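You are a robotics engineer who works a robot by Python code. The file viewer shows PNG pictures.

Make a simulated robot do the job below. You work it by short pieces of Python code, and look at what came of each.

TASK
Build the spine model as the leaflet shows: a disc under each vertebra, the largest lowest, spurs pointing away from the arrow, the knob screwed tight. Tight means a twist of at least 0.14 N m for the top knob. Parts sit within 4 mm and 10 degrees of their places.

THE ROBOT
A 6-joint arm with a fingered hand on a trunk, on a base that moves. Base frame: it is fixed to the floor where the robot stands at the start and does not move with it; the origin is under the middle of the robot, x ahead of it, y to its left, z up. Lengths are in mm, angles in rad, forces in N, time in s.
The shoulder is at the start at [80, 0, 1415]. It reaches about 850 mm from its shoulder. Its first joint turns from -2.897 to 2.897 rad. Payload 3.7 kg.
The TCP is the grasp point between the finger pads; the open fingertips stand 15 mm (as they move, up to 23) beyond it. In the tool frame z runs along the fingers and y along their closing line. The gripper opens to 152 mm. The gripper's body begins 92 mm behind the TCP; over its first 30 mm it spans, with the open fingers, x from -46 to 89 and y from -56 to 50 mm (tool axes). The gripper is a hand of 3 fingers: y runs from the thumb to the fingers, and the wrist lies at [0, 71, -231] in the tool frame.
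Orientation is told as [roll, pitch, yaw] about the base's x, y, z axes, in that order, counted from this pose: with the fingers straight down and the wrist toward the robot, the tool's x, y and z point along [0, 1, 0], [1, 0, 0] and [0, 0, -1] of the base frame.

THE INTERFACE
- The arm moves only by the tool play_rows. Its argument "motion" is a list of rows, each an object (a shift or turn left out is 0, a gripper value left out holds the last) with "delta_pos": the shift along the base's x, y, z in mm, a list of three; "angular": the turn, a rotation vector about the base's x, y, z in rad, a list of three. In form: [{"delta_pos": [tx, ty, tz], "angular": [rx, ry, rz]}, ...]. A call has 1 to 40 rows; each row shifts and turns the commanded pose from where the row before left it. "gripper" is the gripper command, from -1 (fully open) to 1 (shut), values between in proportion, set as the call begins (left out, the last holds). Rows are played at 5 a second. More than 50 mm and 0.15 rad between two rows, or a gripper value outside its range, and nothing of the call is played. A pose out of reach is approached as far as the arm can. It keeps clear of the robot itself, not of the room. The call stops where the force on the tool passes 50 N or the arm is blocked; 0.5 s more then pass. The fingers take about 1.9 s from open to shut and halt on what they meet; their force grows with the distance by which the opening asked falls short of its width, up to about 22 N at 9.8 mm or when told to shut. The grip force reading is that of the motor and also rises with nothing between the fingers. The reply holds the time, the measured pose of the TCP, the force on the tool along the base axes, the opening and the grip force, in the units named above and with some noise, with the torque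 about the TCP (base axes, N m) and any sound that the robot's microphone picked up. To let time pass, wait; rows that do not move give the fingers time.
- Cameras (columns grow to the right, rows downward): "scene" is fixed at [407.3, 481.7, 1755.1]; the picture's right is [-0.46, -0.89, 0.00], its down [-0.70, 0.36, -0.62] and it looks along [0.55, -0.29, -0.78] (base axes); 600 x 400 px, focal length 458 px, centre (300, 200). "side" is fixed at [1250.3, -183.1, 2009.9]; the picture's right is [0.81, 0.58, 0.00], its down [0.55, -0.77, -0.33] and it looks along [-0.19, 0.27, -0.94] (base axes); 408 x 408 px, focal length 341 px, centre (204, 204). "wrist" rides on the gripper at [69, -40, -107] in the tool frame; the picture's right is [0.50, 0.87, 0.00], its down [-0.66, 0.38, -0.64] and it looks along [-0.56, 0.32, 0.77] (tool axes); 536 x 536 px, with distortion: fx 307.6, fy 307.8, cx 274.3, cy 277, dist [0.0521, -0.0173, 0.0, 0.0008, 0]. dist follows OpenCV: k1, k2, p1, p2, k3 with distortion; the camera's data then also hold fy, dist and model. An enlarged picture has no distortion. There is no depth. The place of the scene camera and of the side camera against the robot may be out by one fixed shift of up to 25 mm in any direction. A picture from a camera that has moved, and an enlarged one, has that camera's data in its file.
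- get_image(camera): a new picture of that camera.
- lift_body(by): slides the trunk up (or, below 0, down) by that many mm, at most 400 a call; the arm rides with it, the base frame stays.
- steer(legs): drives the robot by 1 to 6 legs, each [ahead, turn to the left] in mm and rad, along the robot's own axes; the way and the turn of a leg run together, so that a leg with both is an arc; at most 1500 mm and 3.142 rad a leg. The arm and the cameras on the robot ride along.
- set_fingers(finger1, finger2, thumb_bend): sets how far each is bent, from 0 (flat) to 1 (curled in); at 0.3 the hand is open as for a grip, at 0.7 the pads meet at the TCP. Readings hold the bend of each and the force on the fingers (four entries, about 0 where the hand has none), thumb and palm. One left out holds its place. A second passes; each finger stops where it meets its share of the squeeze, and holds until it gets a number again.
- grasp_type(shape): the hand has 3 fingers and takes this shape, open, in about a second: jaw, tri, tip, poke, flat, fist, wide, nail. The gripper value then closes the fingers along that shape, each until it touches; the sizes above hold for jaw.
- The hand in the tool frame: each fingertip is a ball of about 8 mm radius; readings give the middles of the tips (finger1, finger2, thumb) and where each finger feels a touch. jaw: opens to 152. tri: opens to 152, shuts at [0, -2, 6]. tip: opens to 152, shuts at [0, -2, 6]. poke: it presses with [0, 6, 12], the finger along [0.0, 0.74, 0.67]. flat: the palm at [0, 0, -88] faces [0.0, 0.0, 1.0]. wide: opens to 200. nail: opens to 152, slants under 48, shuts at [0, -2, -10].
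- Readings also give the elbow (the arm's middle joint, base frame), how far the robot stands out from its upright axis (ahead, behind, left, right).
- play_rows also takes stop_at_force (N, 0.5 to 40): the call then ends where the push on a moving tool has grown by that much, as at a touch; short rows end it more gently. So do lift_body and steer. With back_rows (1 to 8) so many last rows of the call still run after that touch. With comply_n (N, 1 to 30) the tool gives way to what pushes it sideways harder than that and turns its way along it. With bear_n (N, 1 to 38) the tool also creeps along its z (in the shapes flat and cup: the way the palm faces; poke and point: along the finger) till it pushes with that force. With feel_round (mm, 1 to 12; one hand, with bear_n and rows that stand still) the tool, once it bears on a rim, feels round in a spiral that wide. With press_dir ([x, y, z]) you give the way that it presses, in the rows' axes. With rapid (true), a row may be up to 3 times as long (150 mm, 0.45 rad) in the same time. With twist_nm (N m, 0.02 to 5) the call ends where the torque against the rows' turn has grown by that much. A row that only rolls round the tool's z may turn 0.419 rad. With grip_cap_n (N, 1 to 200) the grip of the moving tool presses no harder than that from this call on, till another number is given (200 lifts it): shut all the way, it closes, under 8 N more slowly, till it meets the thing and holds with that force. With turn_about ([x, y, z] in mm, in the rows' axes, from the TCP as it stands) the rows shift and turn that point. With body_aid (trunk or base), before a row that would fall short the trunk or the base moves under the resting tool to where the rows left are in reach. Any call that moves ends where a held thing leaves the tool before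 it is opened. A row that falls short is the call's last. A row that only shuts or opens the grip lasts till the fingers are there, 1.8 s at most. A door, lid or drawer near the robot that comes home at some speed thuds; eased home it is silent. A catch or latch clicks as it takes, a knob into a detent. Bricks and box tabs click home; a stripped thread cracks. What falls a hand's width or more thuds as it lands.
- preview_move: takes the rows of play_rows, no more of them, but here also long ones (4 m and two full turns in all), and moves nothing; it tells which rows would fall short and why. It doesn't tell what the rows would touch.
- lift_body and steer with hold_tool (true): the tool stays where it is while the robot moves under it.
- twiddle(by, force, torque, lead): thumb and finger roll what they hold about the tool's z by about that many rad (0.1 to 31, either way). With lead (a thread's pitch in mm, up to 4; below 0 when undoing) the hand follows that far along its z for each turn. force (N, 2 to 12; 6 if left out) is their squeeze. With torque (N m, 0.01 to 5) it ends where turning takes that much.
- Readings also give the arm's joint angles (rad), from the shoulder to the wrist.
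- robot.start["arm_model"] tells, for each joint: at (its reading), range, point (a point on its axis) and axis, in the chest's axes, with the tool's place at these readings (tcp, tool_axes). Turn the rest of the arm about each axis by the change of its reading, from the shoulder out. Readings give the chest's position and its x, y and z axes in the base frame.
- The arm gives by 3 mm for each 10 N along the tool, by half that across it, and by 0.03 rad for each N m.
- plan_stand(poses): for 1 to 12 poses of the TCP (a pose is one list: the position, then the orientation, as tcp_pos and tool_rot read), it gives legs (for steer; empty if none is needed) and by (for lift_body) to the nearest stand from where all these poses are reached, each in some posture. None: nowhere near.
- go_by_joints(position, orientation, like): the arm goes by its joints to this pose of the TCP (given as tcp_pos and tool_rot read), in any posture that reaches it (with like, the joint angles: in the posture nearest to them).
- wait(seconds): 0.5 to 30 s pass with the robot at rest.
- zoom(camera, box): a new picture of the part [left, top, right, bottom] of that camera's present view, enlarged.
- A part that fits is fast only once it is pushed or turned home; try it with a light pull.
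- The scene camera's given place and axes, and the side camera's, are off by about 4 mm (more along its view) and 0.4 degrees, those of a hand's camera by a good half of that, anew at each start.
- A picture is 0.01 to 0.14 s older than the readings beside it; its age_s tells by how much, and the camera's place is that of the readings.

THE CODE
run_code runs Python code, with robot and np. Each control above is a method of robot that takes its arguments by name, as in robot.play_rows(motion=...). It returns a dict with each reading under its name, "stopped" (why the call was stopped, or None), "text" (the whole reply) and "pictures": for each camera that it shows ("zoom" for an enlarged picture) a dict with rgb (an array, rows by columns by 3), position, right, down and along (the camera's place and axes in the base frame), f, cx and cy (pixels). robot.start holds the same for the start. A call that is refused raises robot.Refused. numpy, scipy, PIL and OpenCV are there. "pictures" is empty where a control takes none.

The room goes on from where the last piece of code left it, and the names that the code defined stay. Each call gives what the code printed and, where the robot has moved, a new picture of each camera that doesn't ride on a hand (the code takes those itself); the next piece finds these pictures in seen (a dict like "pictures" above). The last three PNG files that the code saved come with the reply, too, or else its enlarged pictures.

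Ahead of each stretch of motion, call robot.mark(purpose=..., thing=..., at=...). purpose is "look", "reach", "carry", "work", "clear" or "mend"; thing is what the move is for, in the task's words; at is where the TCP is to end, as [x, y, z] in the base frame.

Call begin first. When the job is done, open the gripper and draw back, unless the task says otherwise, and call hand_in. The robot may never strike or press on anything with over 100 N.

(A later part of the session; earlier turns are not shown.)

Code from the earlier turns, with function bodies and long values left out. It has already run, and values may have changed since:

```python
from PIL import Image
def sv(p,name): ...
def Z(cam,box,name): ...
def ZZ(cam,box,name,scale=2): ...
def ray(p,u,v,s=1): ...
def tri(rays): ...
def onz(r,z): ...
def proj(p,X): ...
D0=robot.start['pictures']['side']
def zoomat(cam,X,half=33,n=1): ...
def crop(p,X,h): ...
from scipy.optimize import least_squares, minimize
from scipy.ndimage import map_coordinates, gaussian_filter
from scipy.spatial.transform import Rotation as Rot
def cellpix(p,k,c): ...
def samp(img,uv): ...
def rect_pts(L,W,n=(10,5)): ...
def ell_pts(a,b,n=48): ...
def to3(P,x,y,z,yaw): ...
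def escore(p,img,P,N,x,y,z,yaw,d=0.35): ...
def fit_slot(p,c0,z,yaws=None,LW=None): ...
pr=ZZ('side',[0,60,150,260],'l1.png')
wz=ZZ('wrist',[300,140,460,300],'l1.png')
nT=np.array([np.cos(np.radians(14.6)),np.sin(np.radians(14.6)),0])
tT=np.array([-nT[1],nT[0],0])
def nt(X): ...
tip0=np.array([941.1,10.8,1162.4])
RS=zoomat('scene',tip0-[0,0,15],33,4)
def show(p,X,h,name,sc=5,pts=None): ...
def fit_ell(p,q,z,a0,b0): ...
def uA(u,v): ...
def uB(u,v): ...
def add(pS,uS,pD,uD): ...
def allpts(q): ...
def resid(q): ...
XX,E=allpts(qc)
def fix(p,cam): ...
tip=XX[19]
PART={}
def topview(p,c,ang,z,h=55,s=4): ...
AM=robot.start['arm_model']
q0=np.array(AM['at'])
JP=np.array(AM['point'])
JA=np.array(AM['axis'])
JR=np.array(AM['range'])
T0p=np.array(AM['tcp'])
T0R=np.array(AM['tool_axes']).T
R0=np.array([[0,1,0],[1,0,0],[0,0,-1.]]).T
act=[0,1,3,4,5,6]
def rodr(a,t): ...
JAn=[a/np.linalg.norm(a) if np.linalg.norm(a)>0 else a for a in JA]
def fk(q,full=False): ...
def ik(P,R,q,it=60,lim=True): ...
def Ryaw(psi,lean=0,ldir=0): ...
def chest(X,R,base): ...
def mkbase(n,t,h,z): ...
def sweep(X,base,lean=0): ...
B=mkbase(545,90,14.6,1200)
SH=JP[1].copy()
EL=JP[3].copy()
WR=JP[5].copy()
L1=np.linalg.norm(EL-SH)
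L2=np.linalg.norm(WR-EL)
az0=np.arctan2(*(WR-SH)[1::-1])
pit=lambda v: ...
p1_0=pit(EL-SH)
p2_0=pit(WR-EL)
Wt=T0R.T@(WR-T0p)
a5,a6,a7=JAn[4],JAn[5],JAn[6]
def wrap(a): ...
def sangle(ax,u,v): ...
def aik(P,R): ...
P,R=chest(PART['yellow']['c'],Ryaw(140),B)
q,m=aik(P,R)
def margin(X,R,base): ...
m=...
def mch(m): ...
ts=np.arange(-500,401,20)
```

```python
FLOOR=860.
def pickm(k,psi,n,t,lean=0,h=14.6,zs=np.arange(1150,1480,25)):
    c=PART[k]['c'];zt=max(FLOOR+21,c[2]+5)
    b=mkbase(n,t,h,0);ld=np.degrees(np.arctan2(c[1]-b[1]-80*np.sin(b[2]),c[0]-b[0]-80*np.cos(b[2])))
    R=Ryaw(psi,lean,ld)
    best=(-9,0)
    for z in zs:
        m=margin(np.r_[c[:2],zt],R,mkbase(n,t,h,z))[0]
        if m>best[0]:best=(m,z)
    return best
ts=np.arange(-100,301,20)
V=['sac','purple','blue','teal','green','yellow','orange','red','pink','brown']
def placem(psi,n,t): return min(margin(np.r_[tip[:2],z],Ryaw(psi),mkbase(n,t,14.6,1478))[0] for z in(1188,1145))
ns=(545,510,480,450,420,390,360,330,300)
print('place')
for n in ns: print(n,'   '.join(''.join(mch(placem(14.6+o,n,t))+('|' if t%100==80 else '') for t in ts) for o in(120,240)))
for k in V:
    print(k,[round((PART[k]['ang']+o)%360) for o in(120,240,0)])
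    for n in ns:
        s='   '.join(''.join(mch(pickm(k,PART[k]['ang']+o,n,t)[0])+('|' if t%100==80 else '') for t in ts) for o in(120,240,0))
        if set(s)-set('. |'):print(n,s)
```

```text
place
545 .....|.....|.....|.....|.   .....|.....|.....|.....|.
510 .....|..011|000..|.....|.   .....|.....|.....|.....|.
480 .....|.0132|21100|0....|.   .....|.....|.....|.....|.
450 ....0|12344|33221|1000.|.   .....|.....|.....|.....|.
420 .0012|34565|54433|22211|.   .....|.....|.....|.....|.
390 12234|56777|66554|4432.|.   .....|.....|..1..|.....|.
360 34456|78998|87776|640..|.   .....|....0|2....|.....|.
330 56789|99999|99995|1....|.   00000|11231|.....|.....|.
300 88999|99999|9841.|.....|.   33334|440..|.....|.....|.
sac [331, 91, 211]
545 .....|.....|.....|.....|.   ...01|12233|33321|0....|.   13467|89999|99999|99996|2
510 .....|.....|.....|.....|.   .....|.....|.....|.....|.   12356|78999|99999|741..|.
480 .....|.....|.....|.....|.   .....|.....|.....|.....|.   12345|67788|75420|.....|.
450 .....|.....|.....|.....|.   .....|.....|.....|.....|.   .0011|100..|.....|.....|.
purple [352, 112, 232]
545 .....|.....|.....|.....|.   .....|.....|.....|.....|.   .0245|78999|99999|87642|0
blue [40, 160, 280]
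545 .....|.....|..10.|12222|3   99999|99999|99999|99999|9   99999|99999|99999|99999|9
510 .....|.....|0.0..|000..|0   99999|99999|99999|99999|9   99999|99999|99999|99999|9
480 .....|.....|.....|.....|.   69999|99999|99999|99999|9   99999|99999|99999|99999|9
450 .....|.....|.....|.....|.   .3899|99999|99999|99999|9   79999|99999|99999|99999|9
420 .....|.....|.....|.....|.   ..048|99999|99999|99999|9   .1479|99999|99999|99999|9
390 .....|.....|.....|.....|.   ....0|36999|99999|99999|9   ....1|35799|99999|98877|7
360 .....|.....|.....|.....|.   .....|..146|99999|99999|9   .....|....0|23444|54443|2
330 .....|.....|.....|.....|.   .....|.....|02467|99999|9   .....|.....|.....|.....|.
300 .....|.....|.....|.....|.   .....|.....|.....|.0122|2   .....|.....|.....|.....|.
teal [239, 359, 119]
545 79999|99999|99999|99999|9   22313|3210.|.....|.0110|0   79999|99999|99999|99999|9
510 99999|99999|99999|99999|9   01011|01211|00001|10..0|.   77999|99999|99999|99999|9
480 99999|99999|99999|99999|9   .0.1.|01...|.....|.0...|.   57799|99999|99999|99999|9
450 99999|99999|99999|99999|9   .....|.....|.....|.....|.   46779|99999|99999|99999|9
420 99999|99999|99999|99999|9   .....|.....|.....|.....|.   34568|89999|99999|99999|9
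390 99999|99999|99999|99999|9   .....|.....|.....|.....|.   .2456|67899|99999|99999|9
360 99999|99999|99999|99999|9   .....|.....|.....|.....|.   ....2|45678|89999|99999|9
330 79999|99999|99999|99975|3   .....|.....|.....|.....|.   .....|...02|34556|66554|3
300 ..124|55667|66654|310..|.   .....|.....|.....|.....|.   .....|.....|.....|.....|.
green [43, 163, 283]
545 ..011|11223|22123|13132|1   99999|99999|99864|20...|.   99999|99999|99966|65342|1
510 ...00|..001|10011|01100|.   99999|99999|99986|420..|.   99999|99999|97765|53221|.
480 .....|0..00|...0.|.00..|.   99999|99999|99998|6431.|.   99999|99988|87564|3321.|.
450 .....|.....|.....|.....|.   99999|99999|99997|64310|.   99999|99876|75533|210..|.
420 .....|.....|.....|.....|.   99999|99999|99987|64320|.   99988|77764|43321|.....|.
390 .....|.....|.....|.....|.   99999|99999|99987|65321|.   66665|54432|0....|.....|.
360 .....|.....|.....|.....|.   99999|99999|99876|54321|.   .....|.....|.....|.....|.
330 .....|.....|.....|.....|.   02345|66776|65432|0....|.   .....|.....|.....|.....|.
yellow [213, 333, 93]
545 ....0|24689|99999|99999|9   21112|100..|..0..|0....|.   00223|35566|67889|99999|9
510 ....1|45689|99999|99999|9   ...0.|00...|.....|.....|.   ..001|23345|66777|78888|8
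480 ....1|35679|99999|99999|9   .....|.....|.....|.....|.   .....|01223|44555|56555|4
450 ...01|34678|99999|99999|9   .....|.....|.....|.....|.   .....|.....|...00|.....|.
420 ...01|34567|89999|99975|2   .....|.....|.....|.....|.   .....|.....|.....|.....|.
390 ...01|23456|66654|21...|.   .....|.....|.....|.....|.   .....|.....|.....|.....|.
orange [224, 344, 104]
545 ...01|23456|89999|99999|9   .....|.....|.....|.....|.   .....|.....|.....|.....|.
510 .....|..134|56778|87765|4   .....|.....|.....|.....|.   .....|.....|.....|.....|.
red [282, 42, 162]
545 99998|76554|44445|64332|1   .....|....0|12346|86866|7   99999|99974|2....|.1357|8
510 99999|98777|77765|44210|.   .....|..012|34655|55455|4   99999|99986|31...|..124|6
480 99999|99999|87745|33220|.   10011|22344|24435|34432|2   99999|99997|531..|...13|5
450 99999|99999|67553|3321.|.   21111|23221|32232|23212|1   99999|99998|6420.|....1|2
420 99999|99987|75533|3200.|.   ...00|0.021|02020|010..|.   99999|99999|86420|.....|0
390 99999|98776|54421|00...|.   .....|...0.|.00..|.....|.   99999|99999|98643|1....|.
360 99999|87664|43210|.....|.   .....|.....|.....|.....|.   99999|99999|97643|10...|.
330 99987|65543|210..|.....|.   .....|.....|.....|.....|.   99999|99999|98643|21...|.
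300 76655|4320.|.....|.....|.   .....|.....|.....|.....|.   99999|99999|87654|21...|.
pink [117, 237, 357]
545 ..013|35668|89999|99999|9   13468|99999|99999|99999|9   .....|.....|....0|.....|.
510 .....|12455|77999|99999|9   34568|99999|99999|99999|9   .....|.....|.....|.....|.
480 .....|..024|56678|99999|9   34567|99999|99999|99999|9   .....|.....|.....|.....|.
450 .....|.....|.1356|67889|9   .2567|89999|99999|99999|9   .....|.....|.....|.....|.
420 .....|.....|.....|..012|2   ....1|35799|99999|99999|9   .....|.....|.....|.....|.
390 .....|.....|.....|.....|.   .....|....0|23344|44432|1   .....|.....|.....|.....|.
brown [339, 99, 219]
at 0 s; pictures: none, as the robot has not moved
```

```python
ST=dict(robot.start); LOG=[]
def upd(r):
    global ST
    ST={**ST,**{k:v for k,v in r.items() if k!='pictures'}};LOG.append(dict(ST));return r
def Rof(rot): return Rot.from_euler('xyz',rot).as_matrix()@R0
def cur(): return np.array(ST['tcp_pos'],float),Rof(ST['tool_rot'])
def curbase():
    c=ST['chest position'];a=np.array(ST['chest axes']);return (c[0],c[1],np.arctan2(a[0][1],a[0][0]),c[2])
def world(P,R,base):
    x,y,h,z=base;Rb=rodr([0,0,1],h);return Rb@P+[x,y,z],Rb@R
def yawlean(R):
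    z=R[:,2];ax=np.cross([0,0,-1],z);s=np.linalg.norm(ax);rv=ax/s*np.arctan2(s,-z[2]) if s>1e-9 else np.zeros(3)
    Rv=Rot.from_rotvec(-rv).as_matrix()@R
    return np.arctan2(Rv[1,1],Rv[0,1]),rv
def Rfrom(psi,rv): return Rot.from_rotvec(rv).as_matrix()@rodr([0,0,1],psi)@R0
def jm(q,m): return min(np.minimum(q-JR[:,0],JR[:,1]-q)[act].min(),m/100)
def swing(PA,RA,PB,RB,base,N=60,bump=0,j6lim=-1.95):
    """path in world: shoulder and elbow joints linear, heading linear on the wrist's own branch, least lean that keeps joint 6 in range"""
    pa,ra=chest(PA,RA,base);pb_,rb=chest(PB,RB,base)
    qa,ma=aik(pa,ra);qb,mb=aik(pb_,rb)
    ya,va=yawlean(ra);yb,vb=yawlean(rb)
    dy=wrap(yb-ya);want=-(qb[6]-qa[6])-(qb[0]-qa[0])
    dy+=2*np.pi*np.round((want-dy)/(2*np.pi))
    out=[];dfc=[];axs=[]
    for s in np.linspace(0,1,N):
        q=qa+(qb-qa)*s;_,_,ax,pt=fk(q,True);W=pt[4]+[0,0,bump*np.sin(np.pi*s)]
        R=Rfrom(ya+dy*s,va+(vb-va)*s);qq,_=aik(W-R@Wt,R)
        lim=min(j6lim,qa[5]*(1-s)**4+j6lim*(1-(1-s)**4),qb[5]*s**4+j6lim*(1-s**4))
        dfc.append(max(0,lim-qq[5]));axs.append(fk(qq,True)[2][4]);out.append((W,R))
    dfc=np.array(dfc)
    if dfc.max()>0:
        from scipy.ndimage import gaussian_filter1d,maximum_filter1d
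        sm=gaussian_filter1d(maximum_filter1d(dfc,5),2,mode='nearest');w=np.clip(np.minimum(np.arange(N),np.arange(N)[::-1])/6,0,1)
        dfc=np.maximum(dfc,sm*w)
    res=[]
    for (W,R),d,a in zip(out,dfc,axs):
        R=rodr(a,d)@R;res.append(world(W-R@Wt,R,base))
    return res
def line(PA,RA,PB,RB,N=20):
    rv=Rot.from_matrix(RB@RA.T).as_rotvec()
    return [(PA+(PB-PA)*s,Rot.from_rotvec(rv*s).as_matrix()@RA) for s in np.linspace(0,1,N)]
def torows(path,v=40,w=0.13,ramp=2.5,smooth=0):
    Ps=np.array([p for p,_ in path]);Rs=Rot.from_matrix(np.array([r for _,r in path]))
    ds=np.maximum(np.linalg.norm(np.diff(Ps,axis=0),axis=1)/v,(Rs[1:]*Rs[:-1].inv()).magnitude()/w)+1e-6
    S=np.r_[0,np.cumsum(ds)];L=S[-1];n=max(2,int(np.ceil(L+min(ramp,np.sqrt(ramp*L)))))
    tt=(np.arange(n)+.5);vel=np.minimum(1,np.minimum(tt,n-tt)/ramp);si=np.r_[0,np.cumsum(vel)]/vel.sum()*L
    from scipy.spatial.transform import Slerp
    si=np.clip(si,0,L);Pi=np.stack([np.interp(si,S,Ps[:,i]) for i in range(3)],1);Ri=Slerp(S,Rs)(si)
    for _ in range(smooth): Pi[1:-1]=0.25*Pi[:-2]+0.5*Pi[1:-1]+0.25*Pi[2:]
    return [dict(delta_pos=(Pi[i+1]-Pi[i]).round(3).tolist(),angular=(Ri[i+1]*Ri[i].inv()).as_rotvec().round(5).tolist()) for i in range(n)]
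def check(path,base,pr=True):
    Q=[];M=[]
    for P,R in path:
        q,m=aik(*chest(P,R,base));Q.append(q);M.append(jm(q,m))
    Q=np.array(Q);lean=[np.degrees(np.linalg.norm(yawlean(R)[1])) for _,R in path]
    if pr:print('margin min %.3f end %.3f, max joint step %.2f, max lean %.1f, zmin %.0f'%(min(M),M[-1],np.abs(np.diff(Q,axis=0)).max(),max(lean),min(p[2] for p,_ in path)),'q end',Q[-1][act])
    return min(M)
def brief(r=None):
    P,R=cur();y,rv=yawlean(R)
    print('t',ST['t'],'stop',ST['stopped'],'tcp',P,'psi %.1f lean'%np.degrees(y),np.degrees(rv[:2]),'F',ST['wrist_force'],'w',ST['grip_width'],'gf',ST['gripper_force'],'ff',ST['finger forces'],'q',ST['joint angles'],'chest',ST['chest position'])
    for l in ST['text'].split('\n'):
        if l.startswith(('sound','note','heard')) or 'thud' in l or 'click' in l:print('  >>',l)
def gv(r): return float(np.clip(1-2*(r-8)/76,-1,1))
PART['sac']['ang']
def sdir(a): return np.array([np.cos(np.radians(a)),np.sin(np.radians(a)),0])
Xs=PART['sac']['c']*[1,1,0]+12*sdir(PART['sac']['ang'])+[0,0,895];psis=PART['sac']['ang']+240
for z in range(1200,1400,20):print(z,margin(Xs,Ryaw(psis),mkbase(540,40,22,z)))
```

```text
1200 (np.float64(0.061746615477859645), array([ 0.1 ,  1.15,  0.  ,  0.69, -0.73, -1.95, -1.54]))
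1220 (np.float64(0.10586920880577755), array([ 0.1 ,  1.13,  0.  ,  0.64, -0.71, -1.9 , -1.5 ]))
1240 (np.float64(0.08931533362506115), array([ 0.1 ,  1.13,  0.  ,  0.58, -0.7 , -1.85, -1.45]))
1260 (np.float64(0.04783258607652897), array([ 0.1 ,  1.13,  0.  ,  0.49, -0.69, -1.78, -1.39]))
1280 (np.float64(4.1692677332321185e-05), array([ 0.1 ,  1.21,  0.  ,  0.24, -0.67, -1.65, -1.29]))
1300 (np.float64(-0.053909696344647956), array([ 0.1 ,  1.18,  0.  ,  0.24, -0.67, -1.62, -1.26]))
1320 (np.float64(-0.11386037722585116), array([ 0.1 ,  1.15,  0.  ,  0.24, -0.67, -1.6 , -1.24]))
1340 (np.float64(-0.1796377437073113), array([ 0.1 ,  1.12,  0.  ,  0.24, -0.67, -1.57, -1.22]))
1360 (np.float64(-0.25105994035238494), array([ 0.1 ,  1.09,  0.  ,  0.24, -0.67, -1.55, -1.21]))
1380 (np.float64(-0.32793796655987195), array([ 0.1 ,  1.06,  0.  ,  0.24, -0.67, -1.53, -1.19]))
at 0 s; pictures: none, as the robot has not moved
```

```python
Bs=mkbase(538,40,22,1245)
Pc,Rc=chest(Xs+[0,0,50],Ryaw(psis),Bs)
PB,RB=world(Pc,Rc,curbase());print(PB)
path=swing(*cur(),PB,RB,curbase());check(path,curbase())
rows=torows(path);print(len(rows))
print(robot.preview_move(motion=rows)['text'])
robot.mark(purpose='reach',thing='sacrum',at=Xs.round().tolist())
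r=upd(robot.play_rows(motion=rows,gripper=gv(46)));print(r['text']);brief()
print(cur()[0]-PB)
p=robot.get_image(camera='wrist')['pictures']['wrist'];sv(p,'w.png')
```

```text
[ 640.47 -125.43 1115.1 ]
margin min -0.008 end 0.064, max joint step 0.01, max lean 2.1, zmin 1051 q end [ 0.1   1.16  0.67 -0.73 -1.94 -1.54]
12
every row is in reach
fingertips at the last pose, as now bent (base frame): [[587.0, -61.0, 1110.0], [723.0, -114.0, 1110.0], [609.0, -204.0, 1110.0]]
t: 2.8
tcp_pos: [639.4, -124.3, 1117.3]
tool_rot: [0.002, 0.004, 1.196]
wrist_force: [0.0, 0.4, 0.2]
ft_torque: [0.03, -0.02, 0.02]
grip_width: 75.9
gripper_force: 0.2
shape: jaw
bend: [0.5, 0.5, 0.5]
finger forces: [0.1, 0.0, 0.1, 0.1, 0.0, 0.1]
fingertips: [[39.7, 22.7, 6.0], [-39.8, 23.2, 5.2], [-0.5, -46.8, 5.6]]
joint angles: [0.099, 1.162, 0.0, 0.679, -0.735, -1.953, -1.543]
elbow: [407.3, -34.8, 1312.1]
joints allow a turn about the tool's z of: [0.175, -1.571]
trunk travel left (down, up): [-775.0, 65.0]
robot x, y, heading: [-5.5, 1.2, -0.0]
stands out: [719.0, 268.0, 304.0, 304.0]
chest position: [0.1, -0.7, 1414.7]
chest axes: [[1.0, 0.0, -0.0001], [0.0, 1.0, 0.0001], [0.0001, -0.0001, 1.0]]
t 2.8 stop None tcp [ 639.4 -124.3 1117.3] psi 68.5 lean [-0.17  0.19] F [0.0, 0.4, 0.2] w 75.9 gf 0.2 ff [0.1, 0.0, 0.1, 0.1, 0.0, 0.1] q [0.099, 1.162, 0.0, 0.679, -0.735, -1.953, -1.543] chest [0.1, -0.7, 1414.7]
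[-1.07  1.13  2.2 ]
at 3 s; pictures: scene, side, w.png
```

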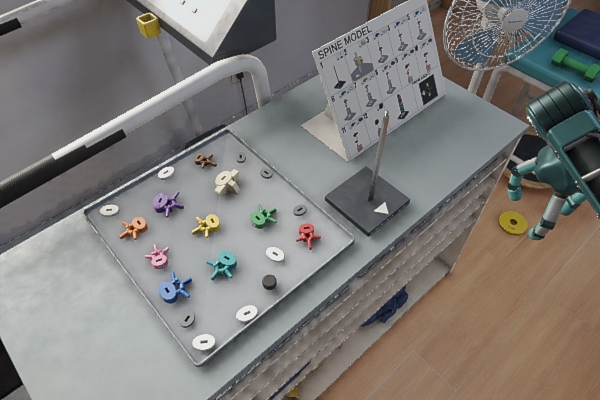

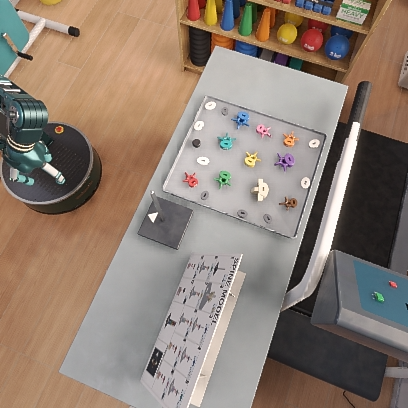

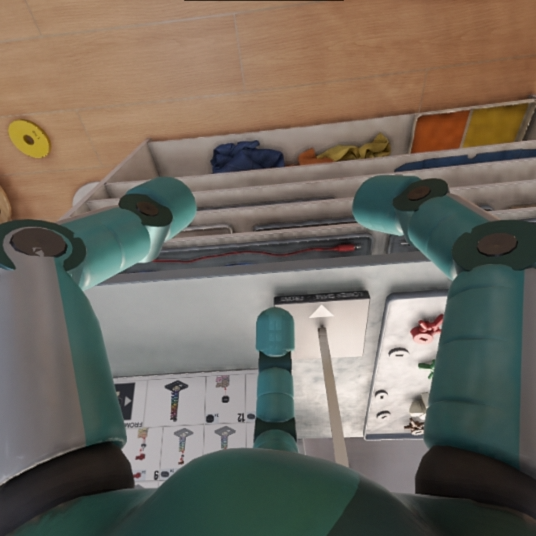

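```python
P,R=cur()
h1=ZZ('scene',[490,150,600,250],'l1.png')
w2=ZZ('wrist',[0,60,300,360],'l2.png')
w3=ZZ('wrist',[256,200,456,400],'l3.png')
```

```text
at 3 s; pictures: l1.png, l2.png, l3.png
```

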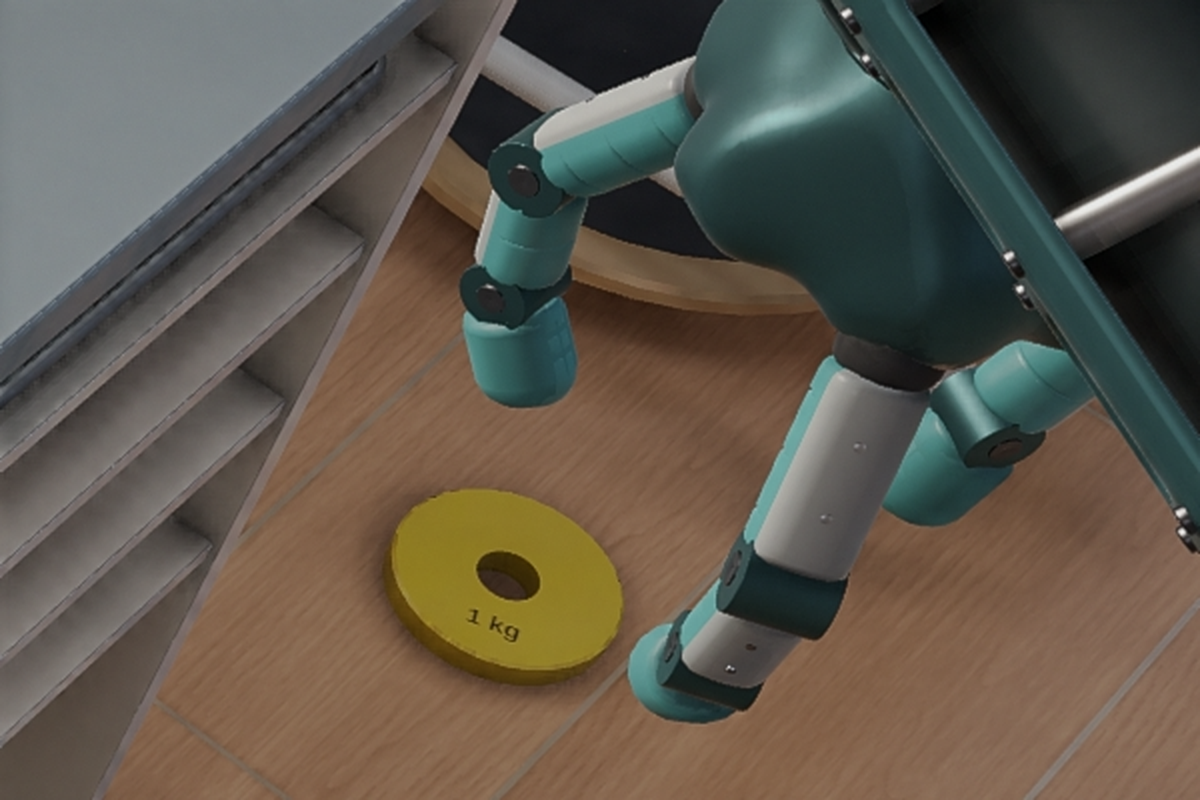

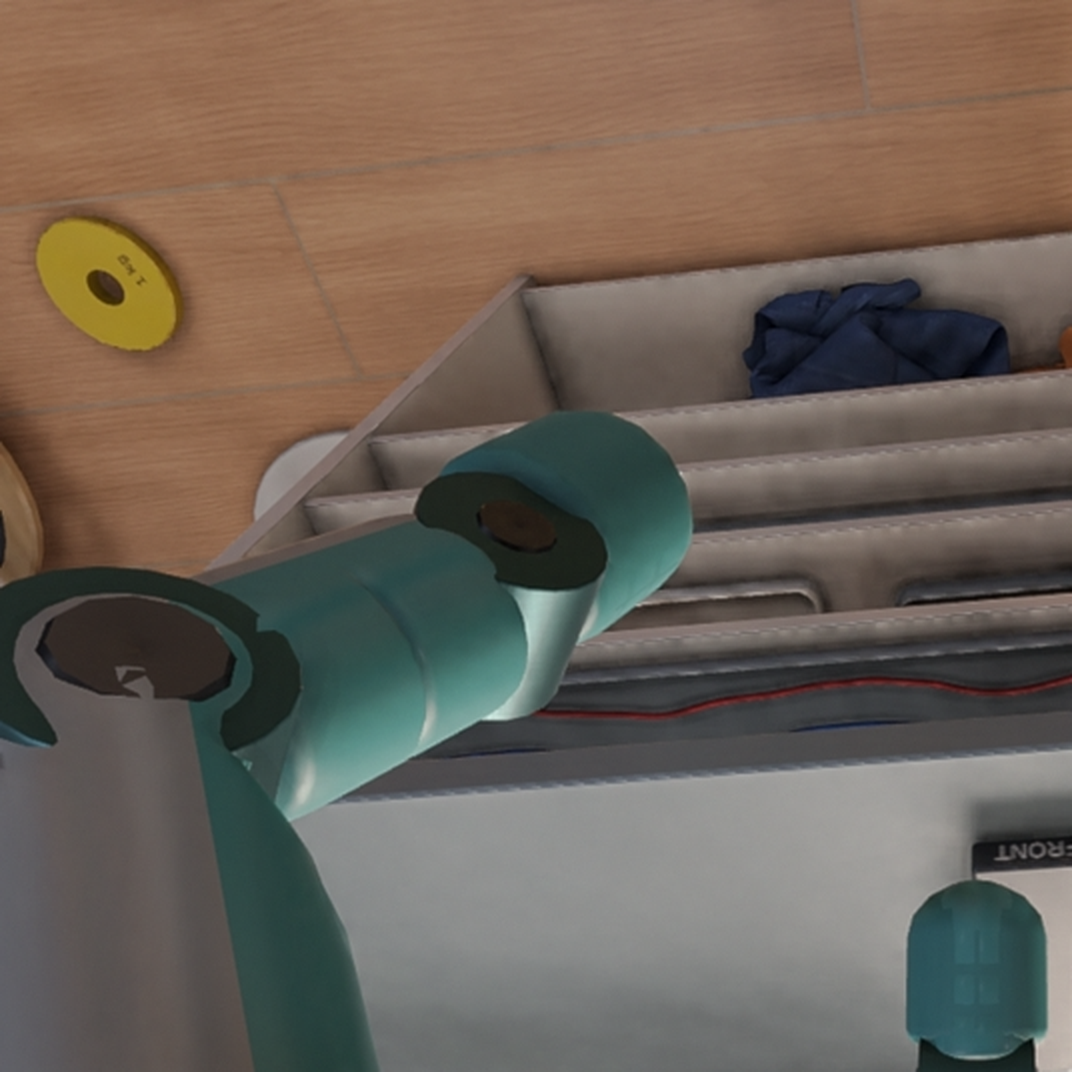

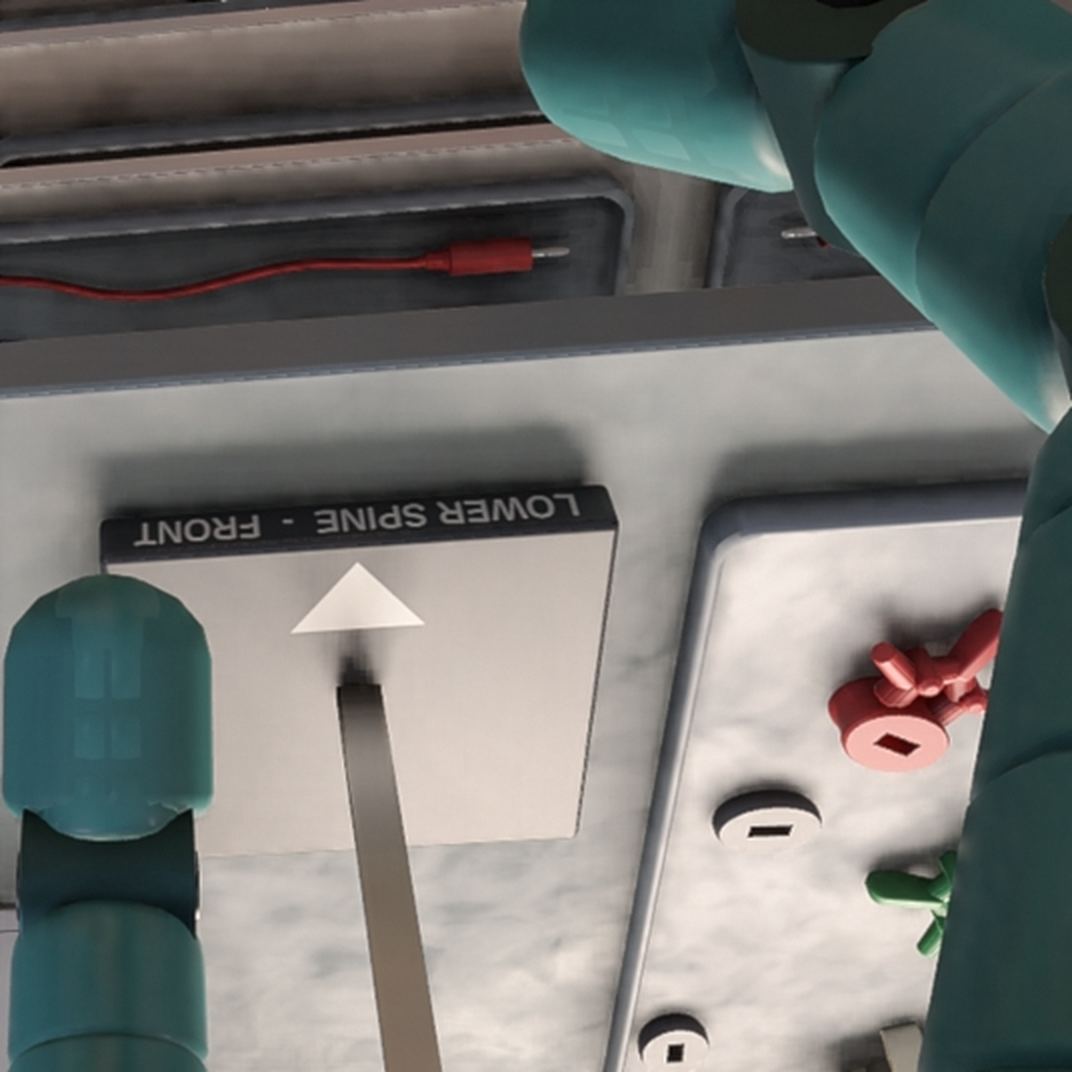

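```python
pts=[(XX[23],(358,562)),(XX[24],(425,624)),(XX[25],(291,633)),(PART['red']['c'],(897,745)),(PART['D4']['c'],(769,831)),(PART['D3']['c'],(675,1053))]
def rs_(d): return np.concatenate([proj(w3,X+d)-np.array(uv)/2 for X,uv in pts])
r_=least_squares(rs_,np.zeros(3));print(r_.x,r_.fun)
for nm,a,b in [('joint',(189,533),(275,182)),('disc',(180,829),(106,286)),('foot',(524,240),(531,277)),('board',(551,272),(521,292)),('b2',(778,630),(368,444)),('b3',(874,778),(303,505))]:
    x,res=tri([ray(wz,*a,2),ray(w2,*b,2)]);print(nm,nt(x),res[0])
for uv in((340,803),(1070,757)):print(nt(onz(ray(w2,*uv,2),858+r_.x[2])))
for uv in((0,397),(930,329)):print(nt(onz(ray(w3,*uv,2),858+r_.x[2])))
w4=ZZ('wrist',[336,40,536,240],'l1.png')
```

```text
[ 1.97 -9.61  4.59] [ 0.03  0.29  0.01  0.25 -0.34  0.31 -0.09 -0.63  0.29 -0.42  0.19  0.11]
joint [  698.7  -1009.13   -18.03] [ 2.92 -3.47  2.7 ]
disc [  766.43 -1208.82    20.01] [ 2.07 -2.72  2.71]
foot [ 809.14 -775.92   -2.71] [ 1.62 -1.72  1.12]
board [ 811.42 -773.58   43.29] [ 2.26 -2.47  1.64]
b2 [ 814.35 -778.17  405.52] [ 1.36 -1.64  1.52]
b3 [ 811.04 -775.67  515.36] [ 1.29 -1.66  1.71]
[ 797.09 -580.62  862.59]
[ 804.35 -265.62  862.59]
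[ 798.98 -334.58  862.59]
[801.69 -79.59 862.59]
at 3 s; pictures: l1.png
```

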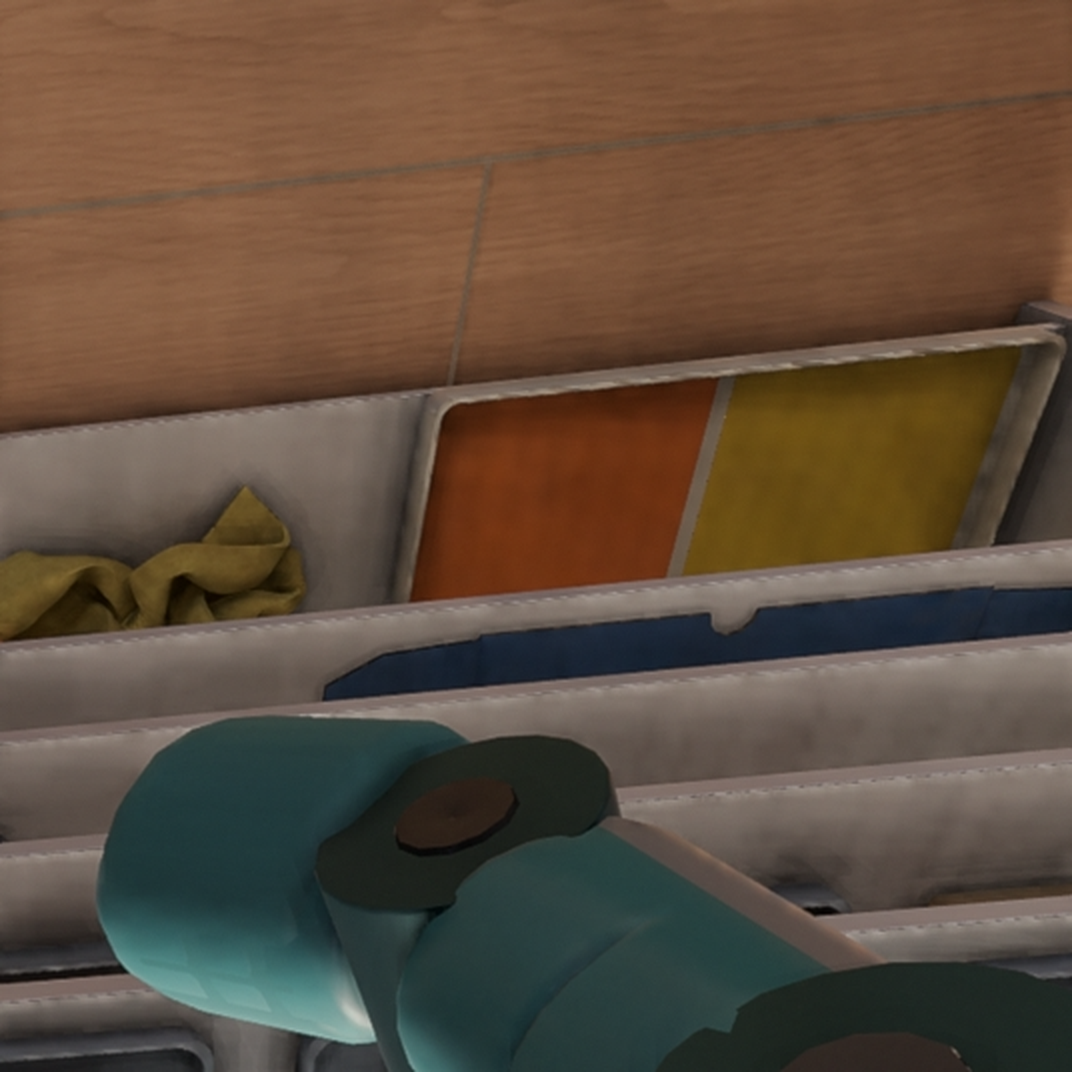

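```python
SHIFT=np.array([2.0,-9.6,4.6]);SIG=14.6
# heading of the stand from its plate's edges
print(np.degrees(np.arctan2(*(XX[20]-XX[22])[1::-1])),np.degrees(np.arctan2(*(XX[21]-XX[20])[1::-1]))-90,np.degrees(np.arctan2(*(XX[24]-XX[25])[1::-1]))-90)
TIP=tip+SHIFT;FLOOR=860+SHIFT[2]
Xs=PART['sac']['c']*[1,1,0]+12*sdir(PART['sac']['ang'])+SHIFT*[1,1,0]+[0,0,FLOOR+21+6]
for t in(0,20,40,60,80):
    print(t,[round(float(margin(Xs,Ryaw(psis),mkbase(532,t,20,z))[0]),2) for z in range(1190,1270,10)])
ts=np.arange(-120,101,20)
for n in range(360,250,-10):
    print(n,' '.join('%5.2f'%min(margin(np.r_[TIP[:2],z]+9*nT,Ryaw(254.6),mkbase(n,t,20,1478))[0] for z in(TIP[2]+4+27,TIP[2]-25)) for t in ts))
```

```text
14.382068715120761 14.419584806444163 14.565000771419989
0 [0.07, 0.06, 0.04, 0.03, 0.01, -0.01, -0.03, -0.05]
20 [0.08, 0.07, 0.06, 0.04, 0.03, 0.01, -0.01, -0.03]
40 [0.09, 0.08, 0.06, 0.05, 0.03, 0.01, -0.01, -0.03]
60 [0.09, 0.08, 0.06, 0.05, 0.03, 0.01, -0.01, -0.03]
80 [0.08, 0.07, 0.06, 0.04, 0.03, 0.01, -0.01, -0.03]
360 -0.06 -0.06 -0.06 -0.06 -0.05 -0.04 -0.03 -0.02  0.01  0.04  0.07 -0.06
350 -0.03 -0.03 -0.03 -0.03 -0.02 -0.01 -0.00  0.02  0.05  0.09 -0.01 -0.13
340 -0.01 -0.01 -0.01 -0.00  0.01  0.02  0.03  0.06  0.09  0.04 -0.08 -0.21
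330  0.02  0.02  0.02  0.03  0.04  0.05  0.07  0.10  0.08 -0.04 -0.16 -0.28
320  0.05  0.05  0.05  0.06  0.07  0.09  0.11  0.11  0.00 -0.11 -0.23 -0.36
310  0.08  0.08  0.08  0.09  0.11  0.13  0.14  0.03 -0.08 -0.19 -0.31 -0.43
300  0.11  0.11  0.12  0.13  0.15  0.15  0.05 -0.05 -0.16 -0.27 -0.39 -0.51
290  0.14  0.15  0.16  0.17  0.16  0.07 -0.03 -0.13 -0.24 -0.35 -0.47 -0.59
280  0.18  0.19  0.20  0.16  0.07 -0.02 -0.12 -0.22 -0.32 -0.43 -0.55 -0.67
270  0.22  0.22  0.15  0.07 -0.02 -0.11 -0.20 -0.30 -0.40 -0.51 -0.63 -0.74
260  0.20  0.13  0.06 -0.02 -0.10 -0.19 -0.29 -0.38 -0.49 -0.60 -0.71 -0.82
at 3 s; pictures: none, as the robot has not moved
```

```python
def arc(p,l,a):
    x,y,h=p
    if abs(a)<1e-6:return np.array([x+l*np.cos(h),y+l*np.sin(h),h])
    r=l/a;return np.array([x+r*(np.sin(h+a)-np.sin(h)),y-r*(np.cos(h+a)-np.cos(h)),h+a])
def twoarcs(p,goal,l1):
    f=lambda v:(arc(arc(p,l1,v[0]),v[1],v[2])-goal)*[1,1,500]
    d=np.hypot(*(np.array(goal)-p)[:2]);s=least_squares(f,[0,np.sign(l1)*d-l1,0]).x
    return [[float(l1),float(s[0])],[float(s[1]),float(s[2])]]
goal=np.array(mkbase(530,30,24.9,0)[:3]);legs=twoarcs(np.array(curbase()[:3]),goal,70);print(legs,goal)
r=upd(robot.steer(legs=legs));print(r['text']);brief()
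b=curbase();print(nt(np.array([b[0],b[1],0])),np.degrees(b[2]))
p=robot.get_image(camera='wrist')['pictures']['wrist'];sv(p,'w.png')
```

```text
[[70.0, 0.0], [435.2234501073231, 0.0]] [505.32 162.63   0.43]
t: 6.3
tcp_pos: [1152.6, -127.9, 1116.6]
tool_rot: [0.001, 0.001, 1.191]
wrist_force: [0.3, 0.5, -0.2]
ft_torque: [0.04, -0.03, 0.01]
grip_width: 75.9
gripper_force: 0.0
shape: jaw
bend: [0.5, 0.5, 0.5]
finger forces: [0.1, 0.0, 0.1, 0.1, 0.0, 0.0]
fingertips: [[39.7, 22.7, 6.0], [-39.8, 23.2, 5.2], [-0.5, -46.8, 5.6]]
joint angles: [0.101, 1.161, 0.0, 0.681, -0.733, -1.953, -1.543]
elbow: [923.6, -33.3, 1309.3]
trunk travel left (down, up): [-775.0, 65.0]
robot x, y, heading: [516.9, 2.0, -0.004]
stands out: [718.0, 268.0, 304.0, 304.0]
chest position: [513.3, -0.8, 1414.4]
chest axes: [[1.0, -0.0027, 0.0013], [0.0027, 1.0, 0.0], [-0.0013, 0.0, 1.0]]
t 6.3 stop None tcp [1152.6 -127.9 1116.6] psi 68.2 lean [-0.03  0.07] F [0.3, 0.5, -0.2] w 75.9 gf 0.0 ff [0.1, 0.0, 0.1, 0.1, 0.0, 0.0] q [0.101, 1.161, 0.0, 0.681, -0.733, -1.953, -1.543] chest [513.3, -0.8, 1414.4]
[ 496.52 -130.16    0.  ] -0.15469822876935715
at 6 s; pictures: scene, side, w.png
```

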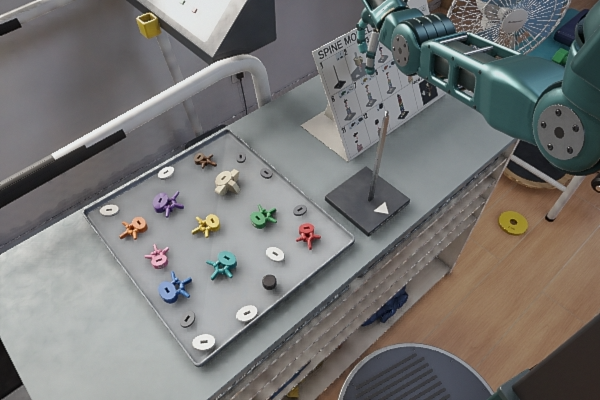

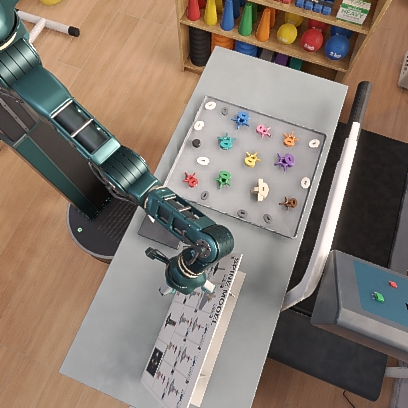

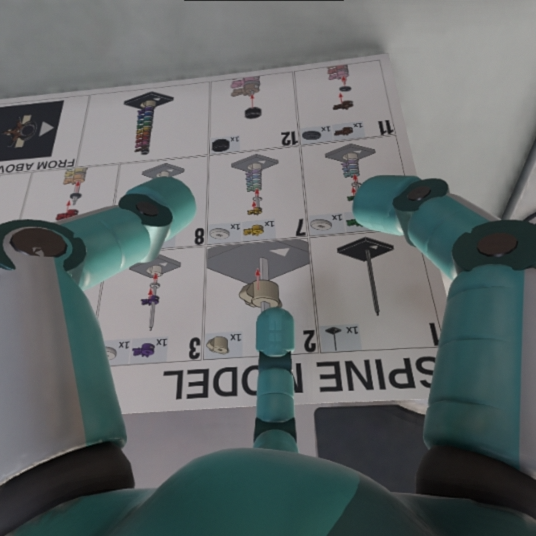

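```python
a=ZZ('side',[0,0,204,300],'l1.png')
b=ZZ('scene',[310,280,600,400],'l2.png')
n_=zoomat('scene',tip0-[0,0,15],33,2)
print('rod picture change',np.abs(n_['rgb']-RS['rgb'])[150:260,260:340].mean())
im=np.hstack([show(n_,tip0-[0,0,15],60,None,4)[0],show(RS,tip0-[0,0,15],60,None,4)[0]]);Image.fromarray(im).save('l3.png')
for uv in((185,70),(345,85)):print(onz(ray(D0,*uv),0))
pp=np.array([onz(ray(pr,*uv,2),300) for uv in[(205,252),(320,290),(378,390),(345,490),(230,572),(110,580),(20,510),(2,440)]]);
f=least_squares(lambda v:np.hypot(pp[:,0]-v[0],pp[:,1]-v[1])-v[2],[0,0,270]);print(f.x,f.fun)
```

```text
rod picture change 1.8784186
[ 123.61 1148.63    0.  ]
[1127.91 1708.47    0.  ]
[ 39.48   1.33 250.98] [ 2.68 -5.84  3.73  1.5  -2.95  1.28 -1.14  0.74]
at 6 s; pictures: l1.png, l2.png, l3.png
```

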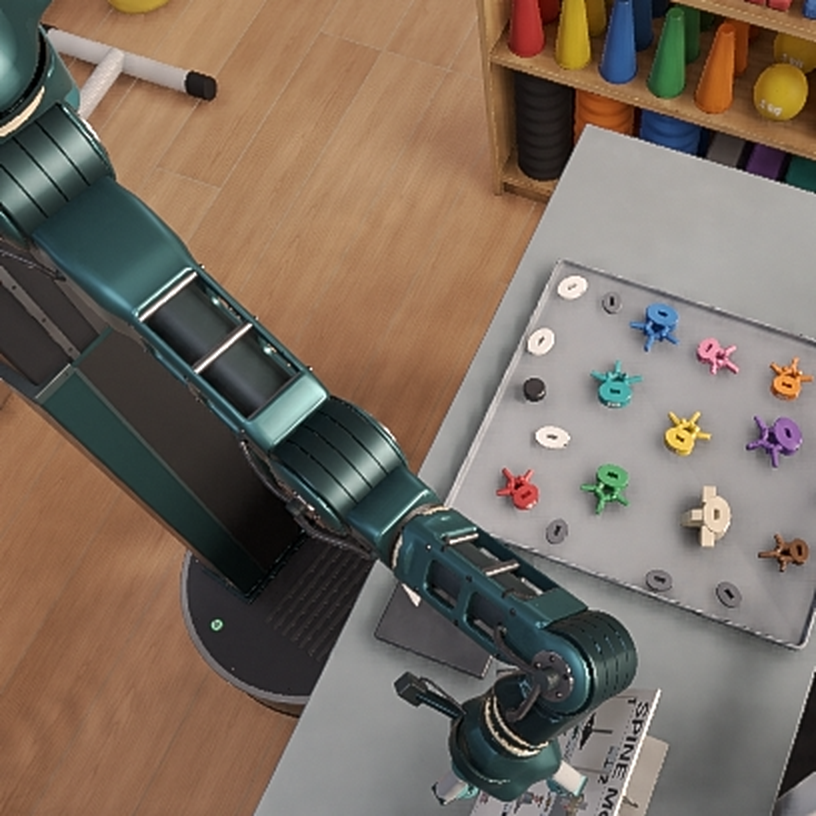

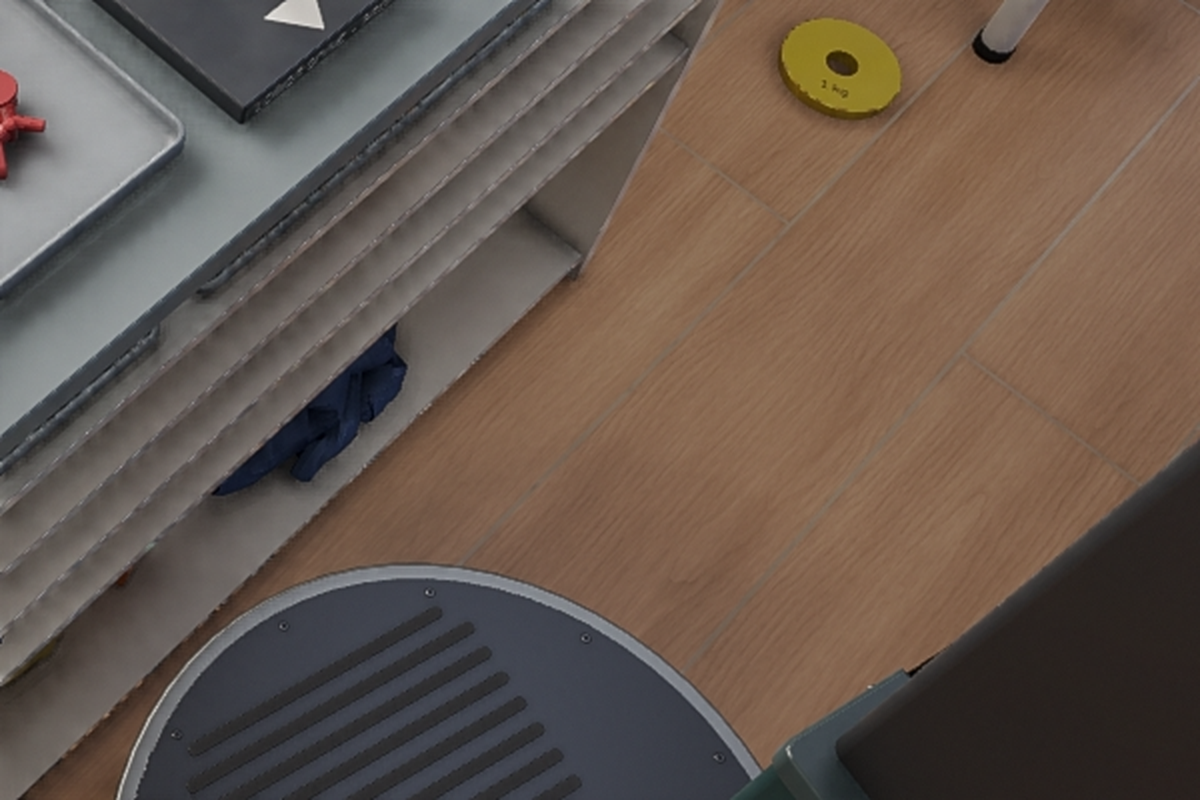

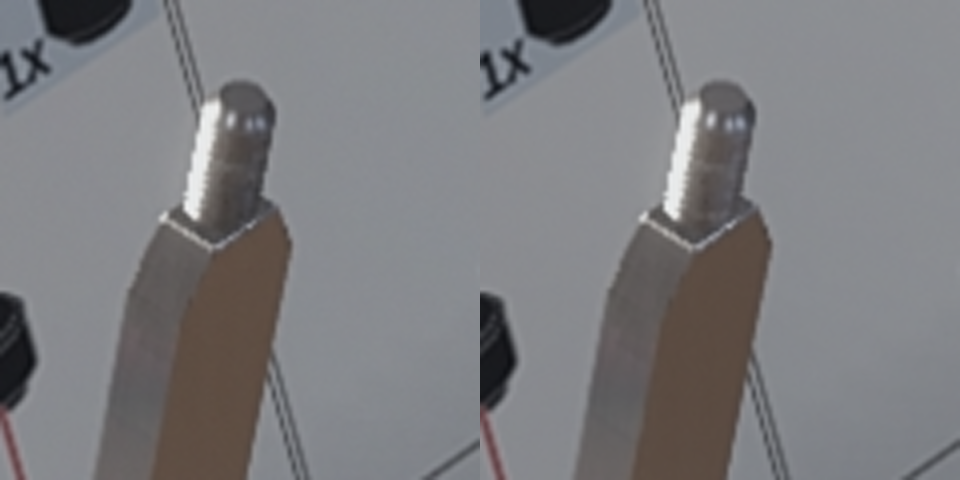

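```python
def arc(p,l,a):
    x,y,h=p;c=l*np.sinc(a/2/np.pi);return np.array([x+c*np.cos(h+a/2),y+c*np.sin(h+a/2),h+a])
def endof(p,legs):
    p=np.array(p,float)
    for l,a in legs:p=arc(p,l,a)
    return p
def twoarcs(p,goal,l1):
    p=np.array(p[:3]);goal=np.array(goal[:3])
    f=lambda v:(endof(p,[[l1,v[0]],v[1:]])-goal)*[1,1,500]
    d=np.hypot(*(goal-p)[:2]);s=least_squares(f,[0.01,np.sign(l1)*d-l1,0.01],x_scale=[.01,1,.01]).x
    legs=[[float(l1),float(s[0])],[float(s[1]),float(s[2])]];assert np.abs(f(s)).max()<1,f(s)
    return legs
def basent(b=None):
    b=curbase() if b is None else b
    return np.r_[nt(np.array([b[0],b[1],0]))[:2],np.degrees(b[2])]
p0=np.array(curbase()[:3]);a1=np.radians(104.6)-p0[2];a3=np.radians(24.9-104.6)
s=least_squares(lambda v:(endof(p0,[[0,a1],[v[0],0],[v[1],a3]])-goal)[:2],[100,50]).x
legs=[[0,float(a1)],[float(s[0]),0],[float(s[1]),float(a3)]];print(legs,basent(endof(p0,legs)))
assert np.abs(endof(p0,legs)-goal).max()<1 and 0<s[0]<200 and 0<s[1]<90
robot.mark(purpose='mend',thing='stand of the base for the sacrum',at=Xs.round().tolist())
r=upd(robot.lift_body(by=55));brief()
r=upd(robot.steer(legs=legs));brief();print(basent())
p=robot.get_image(camera='wrist')['pictures']['wrist'];sv(p,'w.png')
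```

```text
[[0, 1.8283143910250972], [120.0528034344263, 0], [56.705928002495575, -1.3910274138394805]] [530.   30.   24.9]
t 7.6 stop None tcp [1153.8 -128.1 1171.1] psi 68.4 lean [-0.17  0.19] F [0.6, -0.4, 1.2] w 75.9 gf 0.0 ff [0.0, 0.1, 0.0, 0.0, 0.0, 0.1] q [0.099, 1.161, 0.0, 0.679, -0.733, -1.953, -1.541] chest [514.7, 0.1, 1469.5]
t 17.1 stop None tcp [1136.8  332.3 1170.5] psi 94.5 lean [-0.23 -0.02] F [0.5, -0.3, 0.3] w 75.9 gf 0.1 ff [0.0, 0.1, 0.0, 0.0, 0.0, 0.0] q [0.101, 1.161, 0.0, 0.681, -0.733, -1.955, -1.543] chest [506.6, 165.2, 1468.9]
[531.88  32.17  26.03]
at 17 s; pictures: scene, side, w.png
```

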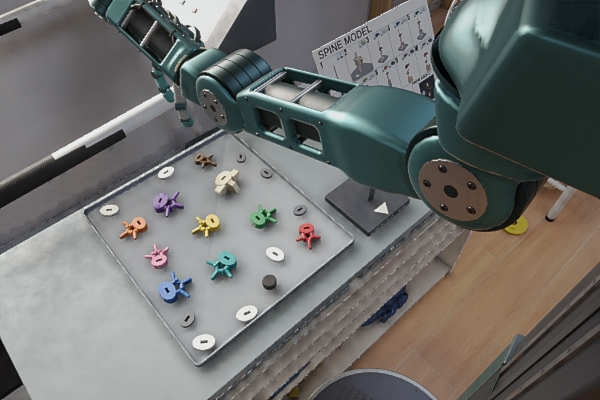

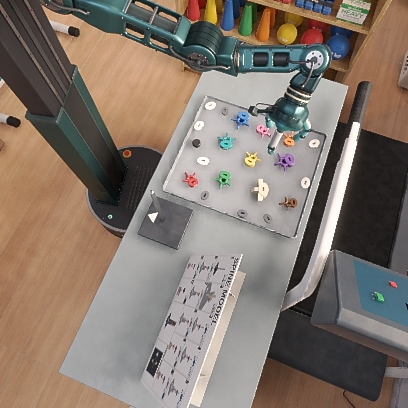

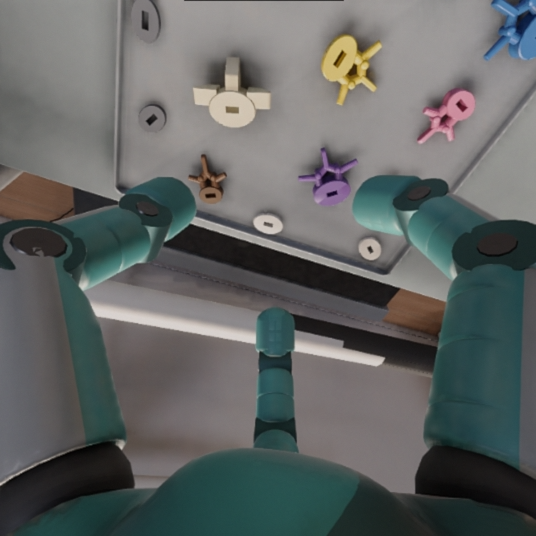

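```python
def wimg(): return robot.get_image(camera='wrist')['pictures']['wrist']
def wproj(p,X):
    d=np.array(X,float)-p['position'];z=d@p['along'];x=d@p['right']/z;y=d@p['down']/z;r2=x*x+y*y;k=1+0.0521*r2-0.0173*r2*r2
    return np.array([p['cx']+p['f']*x*k,p['cy']+p['f']*y*k])
def wzoom(p,X,half=45,n=1):
    u,v=wproj(p,X);u=int(np.clip(round(u),half,536-half));v=int(np.clip(round(v),half,536-half))
    zs=[robot.zoom(camera='wrist',box=[u-half,v-half,u+half,v+half])['pictures']['zoom'] for i in range(n)]
    z=dict(zs[0]);z['rgb']=np.mean([q['rgb'] for q in zs],0).astype(np.float32);return z
p=wimg()
for i in range(3):
    p=wimg();print(p['position'],np.array(p['right'])*100,np.array(p['along'])*100)
P,R=cur();print(R.T@(p['position']-P),R.T@p['right']*100,R.T@p['down']*100,R.T@p['along']*100)
def findslot(z,X,ang,rad=4,LW=(14.3,6.3),dang=(0,)):
    img=gaussian_filter(np.asarray(z['rgb'],np.float32),(1.0,1.0,0));Pp,Nn=rect_pts(*LW)
    def sc(q,d):
        a,b=escore(z,img,Pp,Nn,q[0],q[1],X[2],q[2],d);g=(a-b).sum(1);return -np.mean(np.sign(g)*np.abs(g)**0.6)
    g=np.arange(-rad,rad+.1,1.0)
    q=np.array(min(([X[0]+i,X[1]+j,np.radians(ang+90+da)] for i in g for j in g for da in dang),key=lambda q:sc(q,0.9)))
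    for d in(0.8,0.35):
        r=minimize(sc,q,args=(d,),method='Nelder-Mead',options=dict(initial_simplex=np.vstack([q,q+np.diag([.4,.4,.04])]),xatol=1e-3,fatol=1e-4));q=r.x
    return np.array([q[0],q[1],X[2]]),np.degrees(q[2])-90,-r.fun
CAL=[]
def calshot(names,verbose=True):
    p=wimg();P,R=cur();out=[]
    for k in names:
        X=PART[k]['c']+SHIFT;uv=wproj(p,X)
        if not(15<uv[0]<521 and 15<uv[1]<521):continue
        z=wzoom(p,X);c,a,s=findslot(z,X,PART[k]['ang'])
        Rc=np.c_[z['right'],z['down'],z['along']];d=Rc.T@(c-z['position'])
        if verbose:print(k,c-X,round(a-PART[k]['ang'],1),round(s,1))
        out.append((k,d[:2]/d[2],s))
    CAL.append(dict(pos=np.array(p['position']),Rc=np.c_[p['right'],p['down'],p['along']],obs=out,P=P,R=R))
calshot(['sac','D2','D3','brown','W2','W1','purple','yellow','pink'])
```

```text
[1070.5  287.4 1279. ] [-56.67  82.39  -0.22] [ 52.88  36.17 -76.78]
[1070.5  287.4 1279. ] [-56.67  82.39  -0.22] [ 52.88  36.17 -76.78]
[1070.5  287.4 1279. ] [-56.67  82.39  -0.22] [ 52.88  36.17 -76.78]
[  69.61  -40.02 -108.34] [50.06 86.57 -0.13] [-66.4   38.3  -64.22] [-55.54  32.24  76.65]
sac [-0.81 -2.18  0.  ] 0.9 26.0
D2 [-1.   -1.88  0.  ] 0.2 25.6
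D3 [-0.72 -1.89  0.  ] -0.1 23.2
brown [-1.06 -2.15  0.  ] 0.4 24.8
W2 [-1.09 -2.27  0.  ] -0.2 27.8
W1 [-1.11 -2.23  0.  ] -0.4 27.6
purple [-0.89 -2.21  0.  ] -0.2 26.1
yellow [-0.61 -2.2   0.  ] -0.3 29.2
pink [-0.82 -2.15  0.  ] 0.2 28.3
at 17 s; pictures: 143_zoom.png, 144_zoom.png, 145_zoom.png
```

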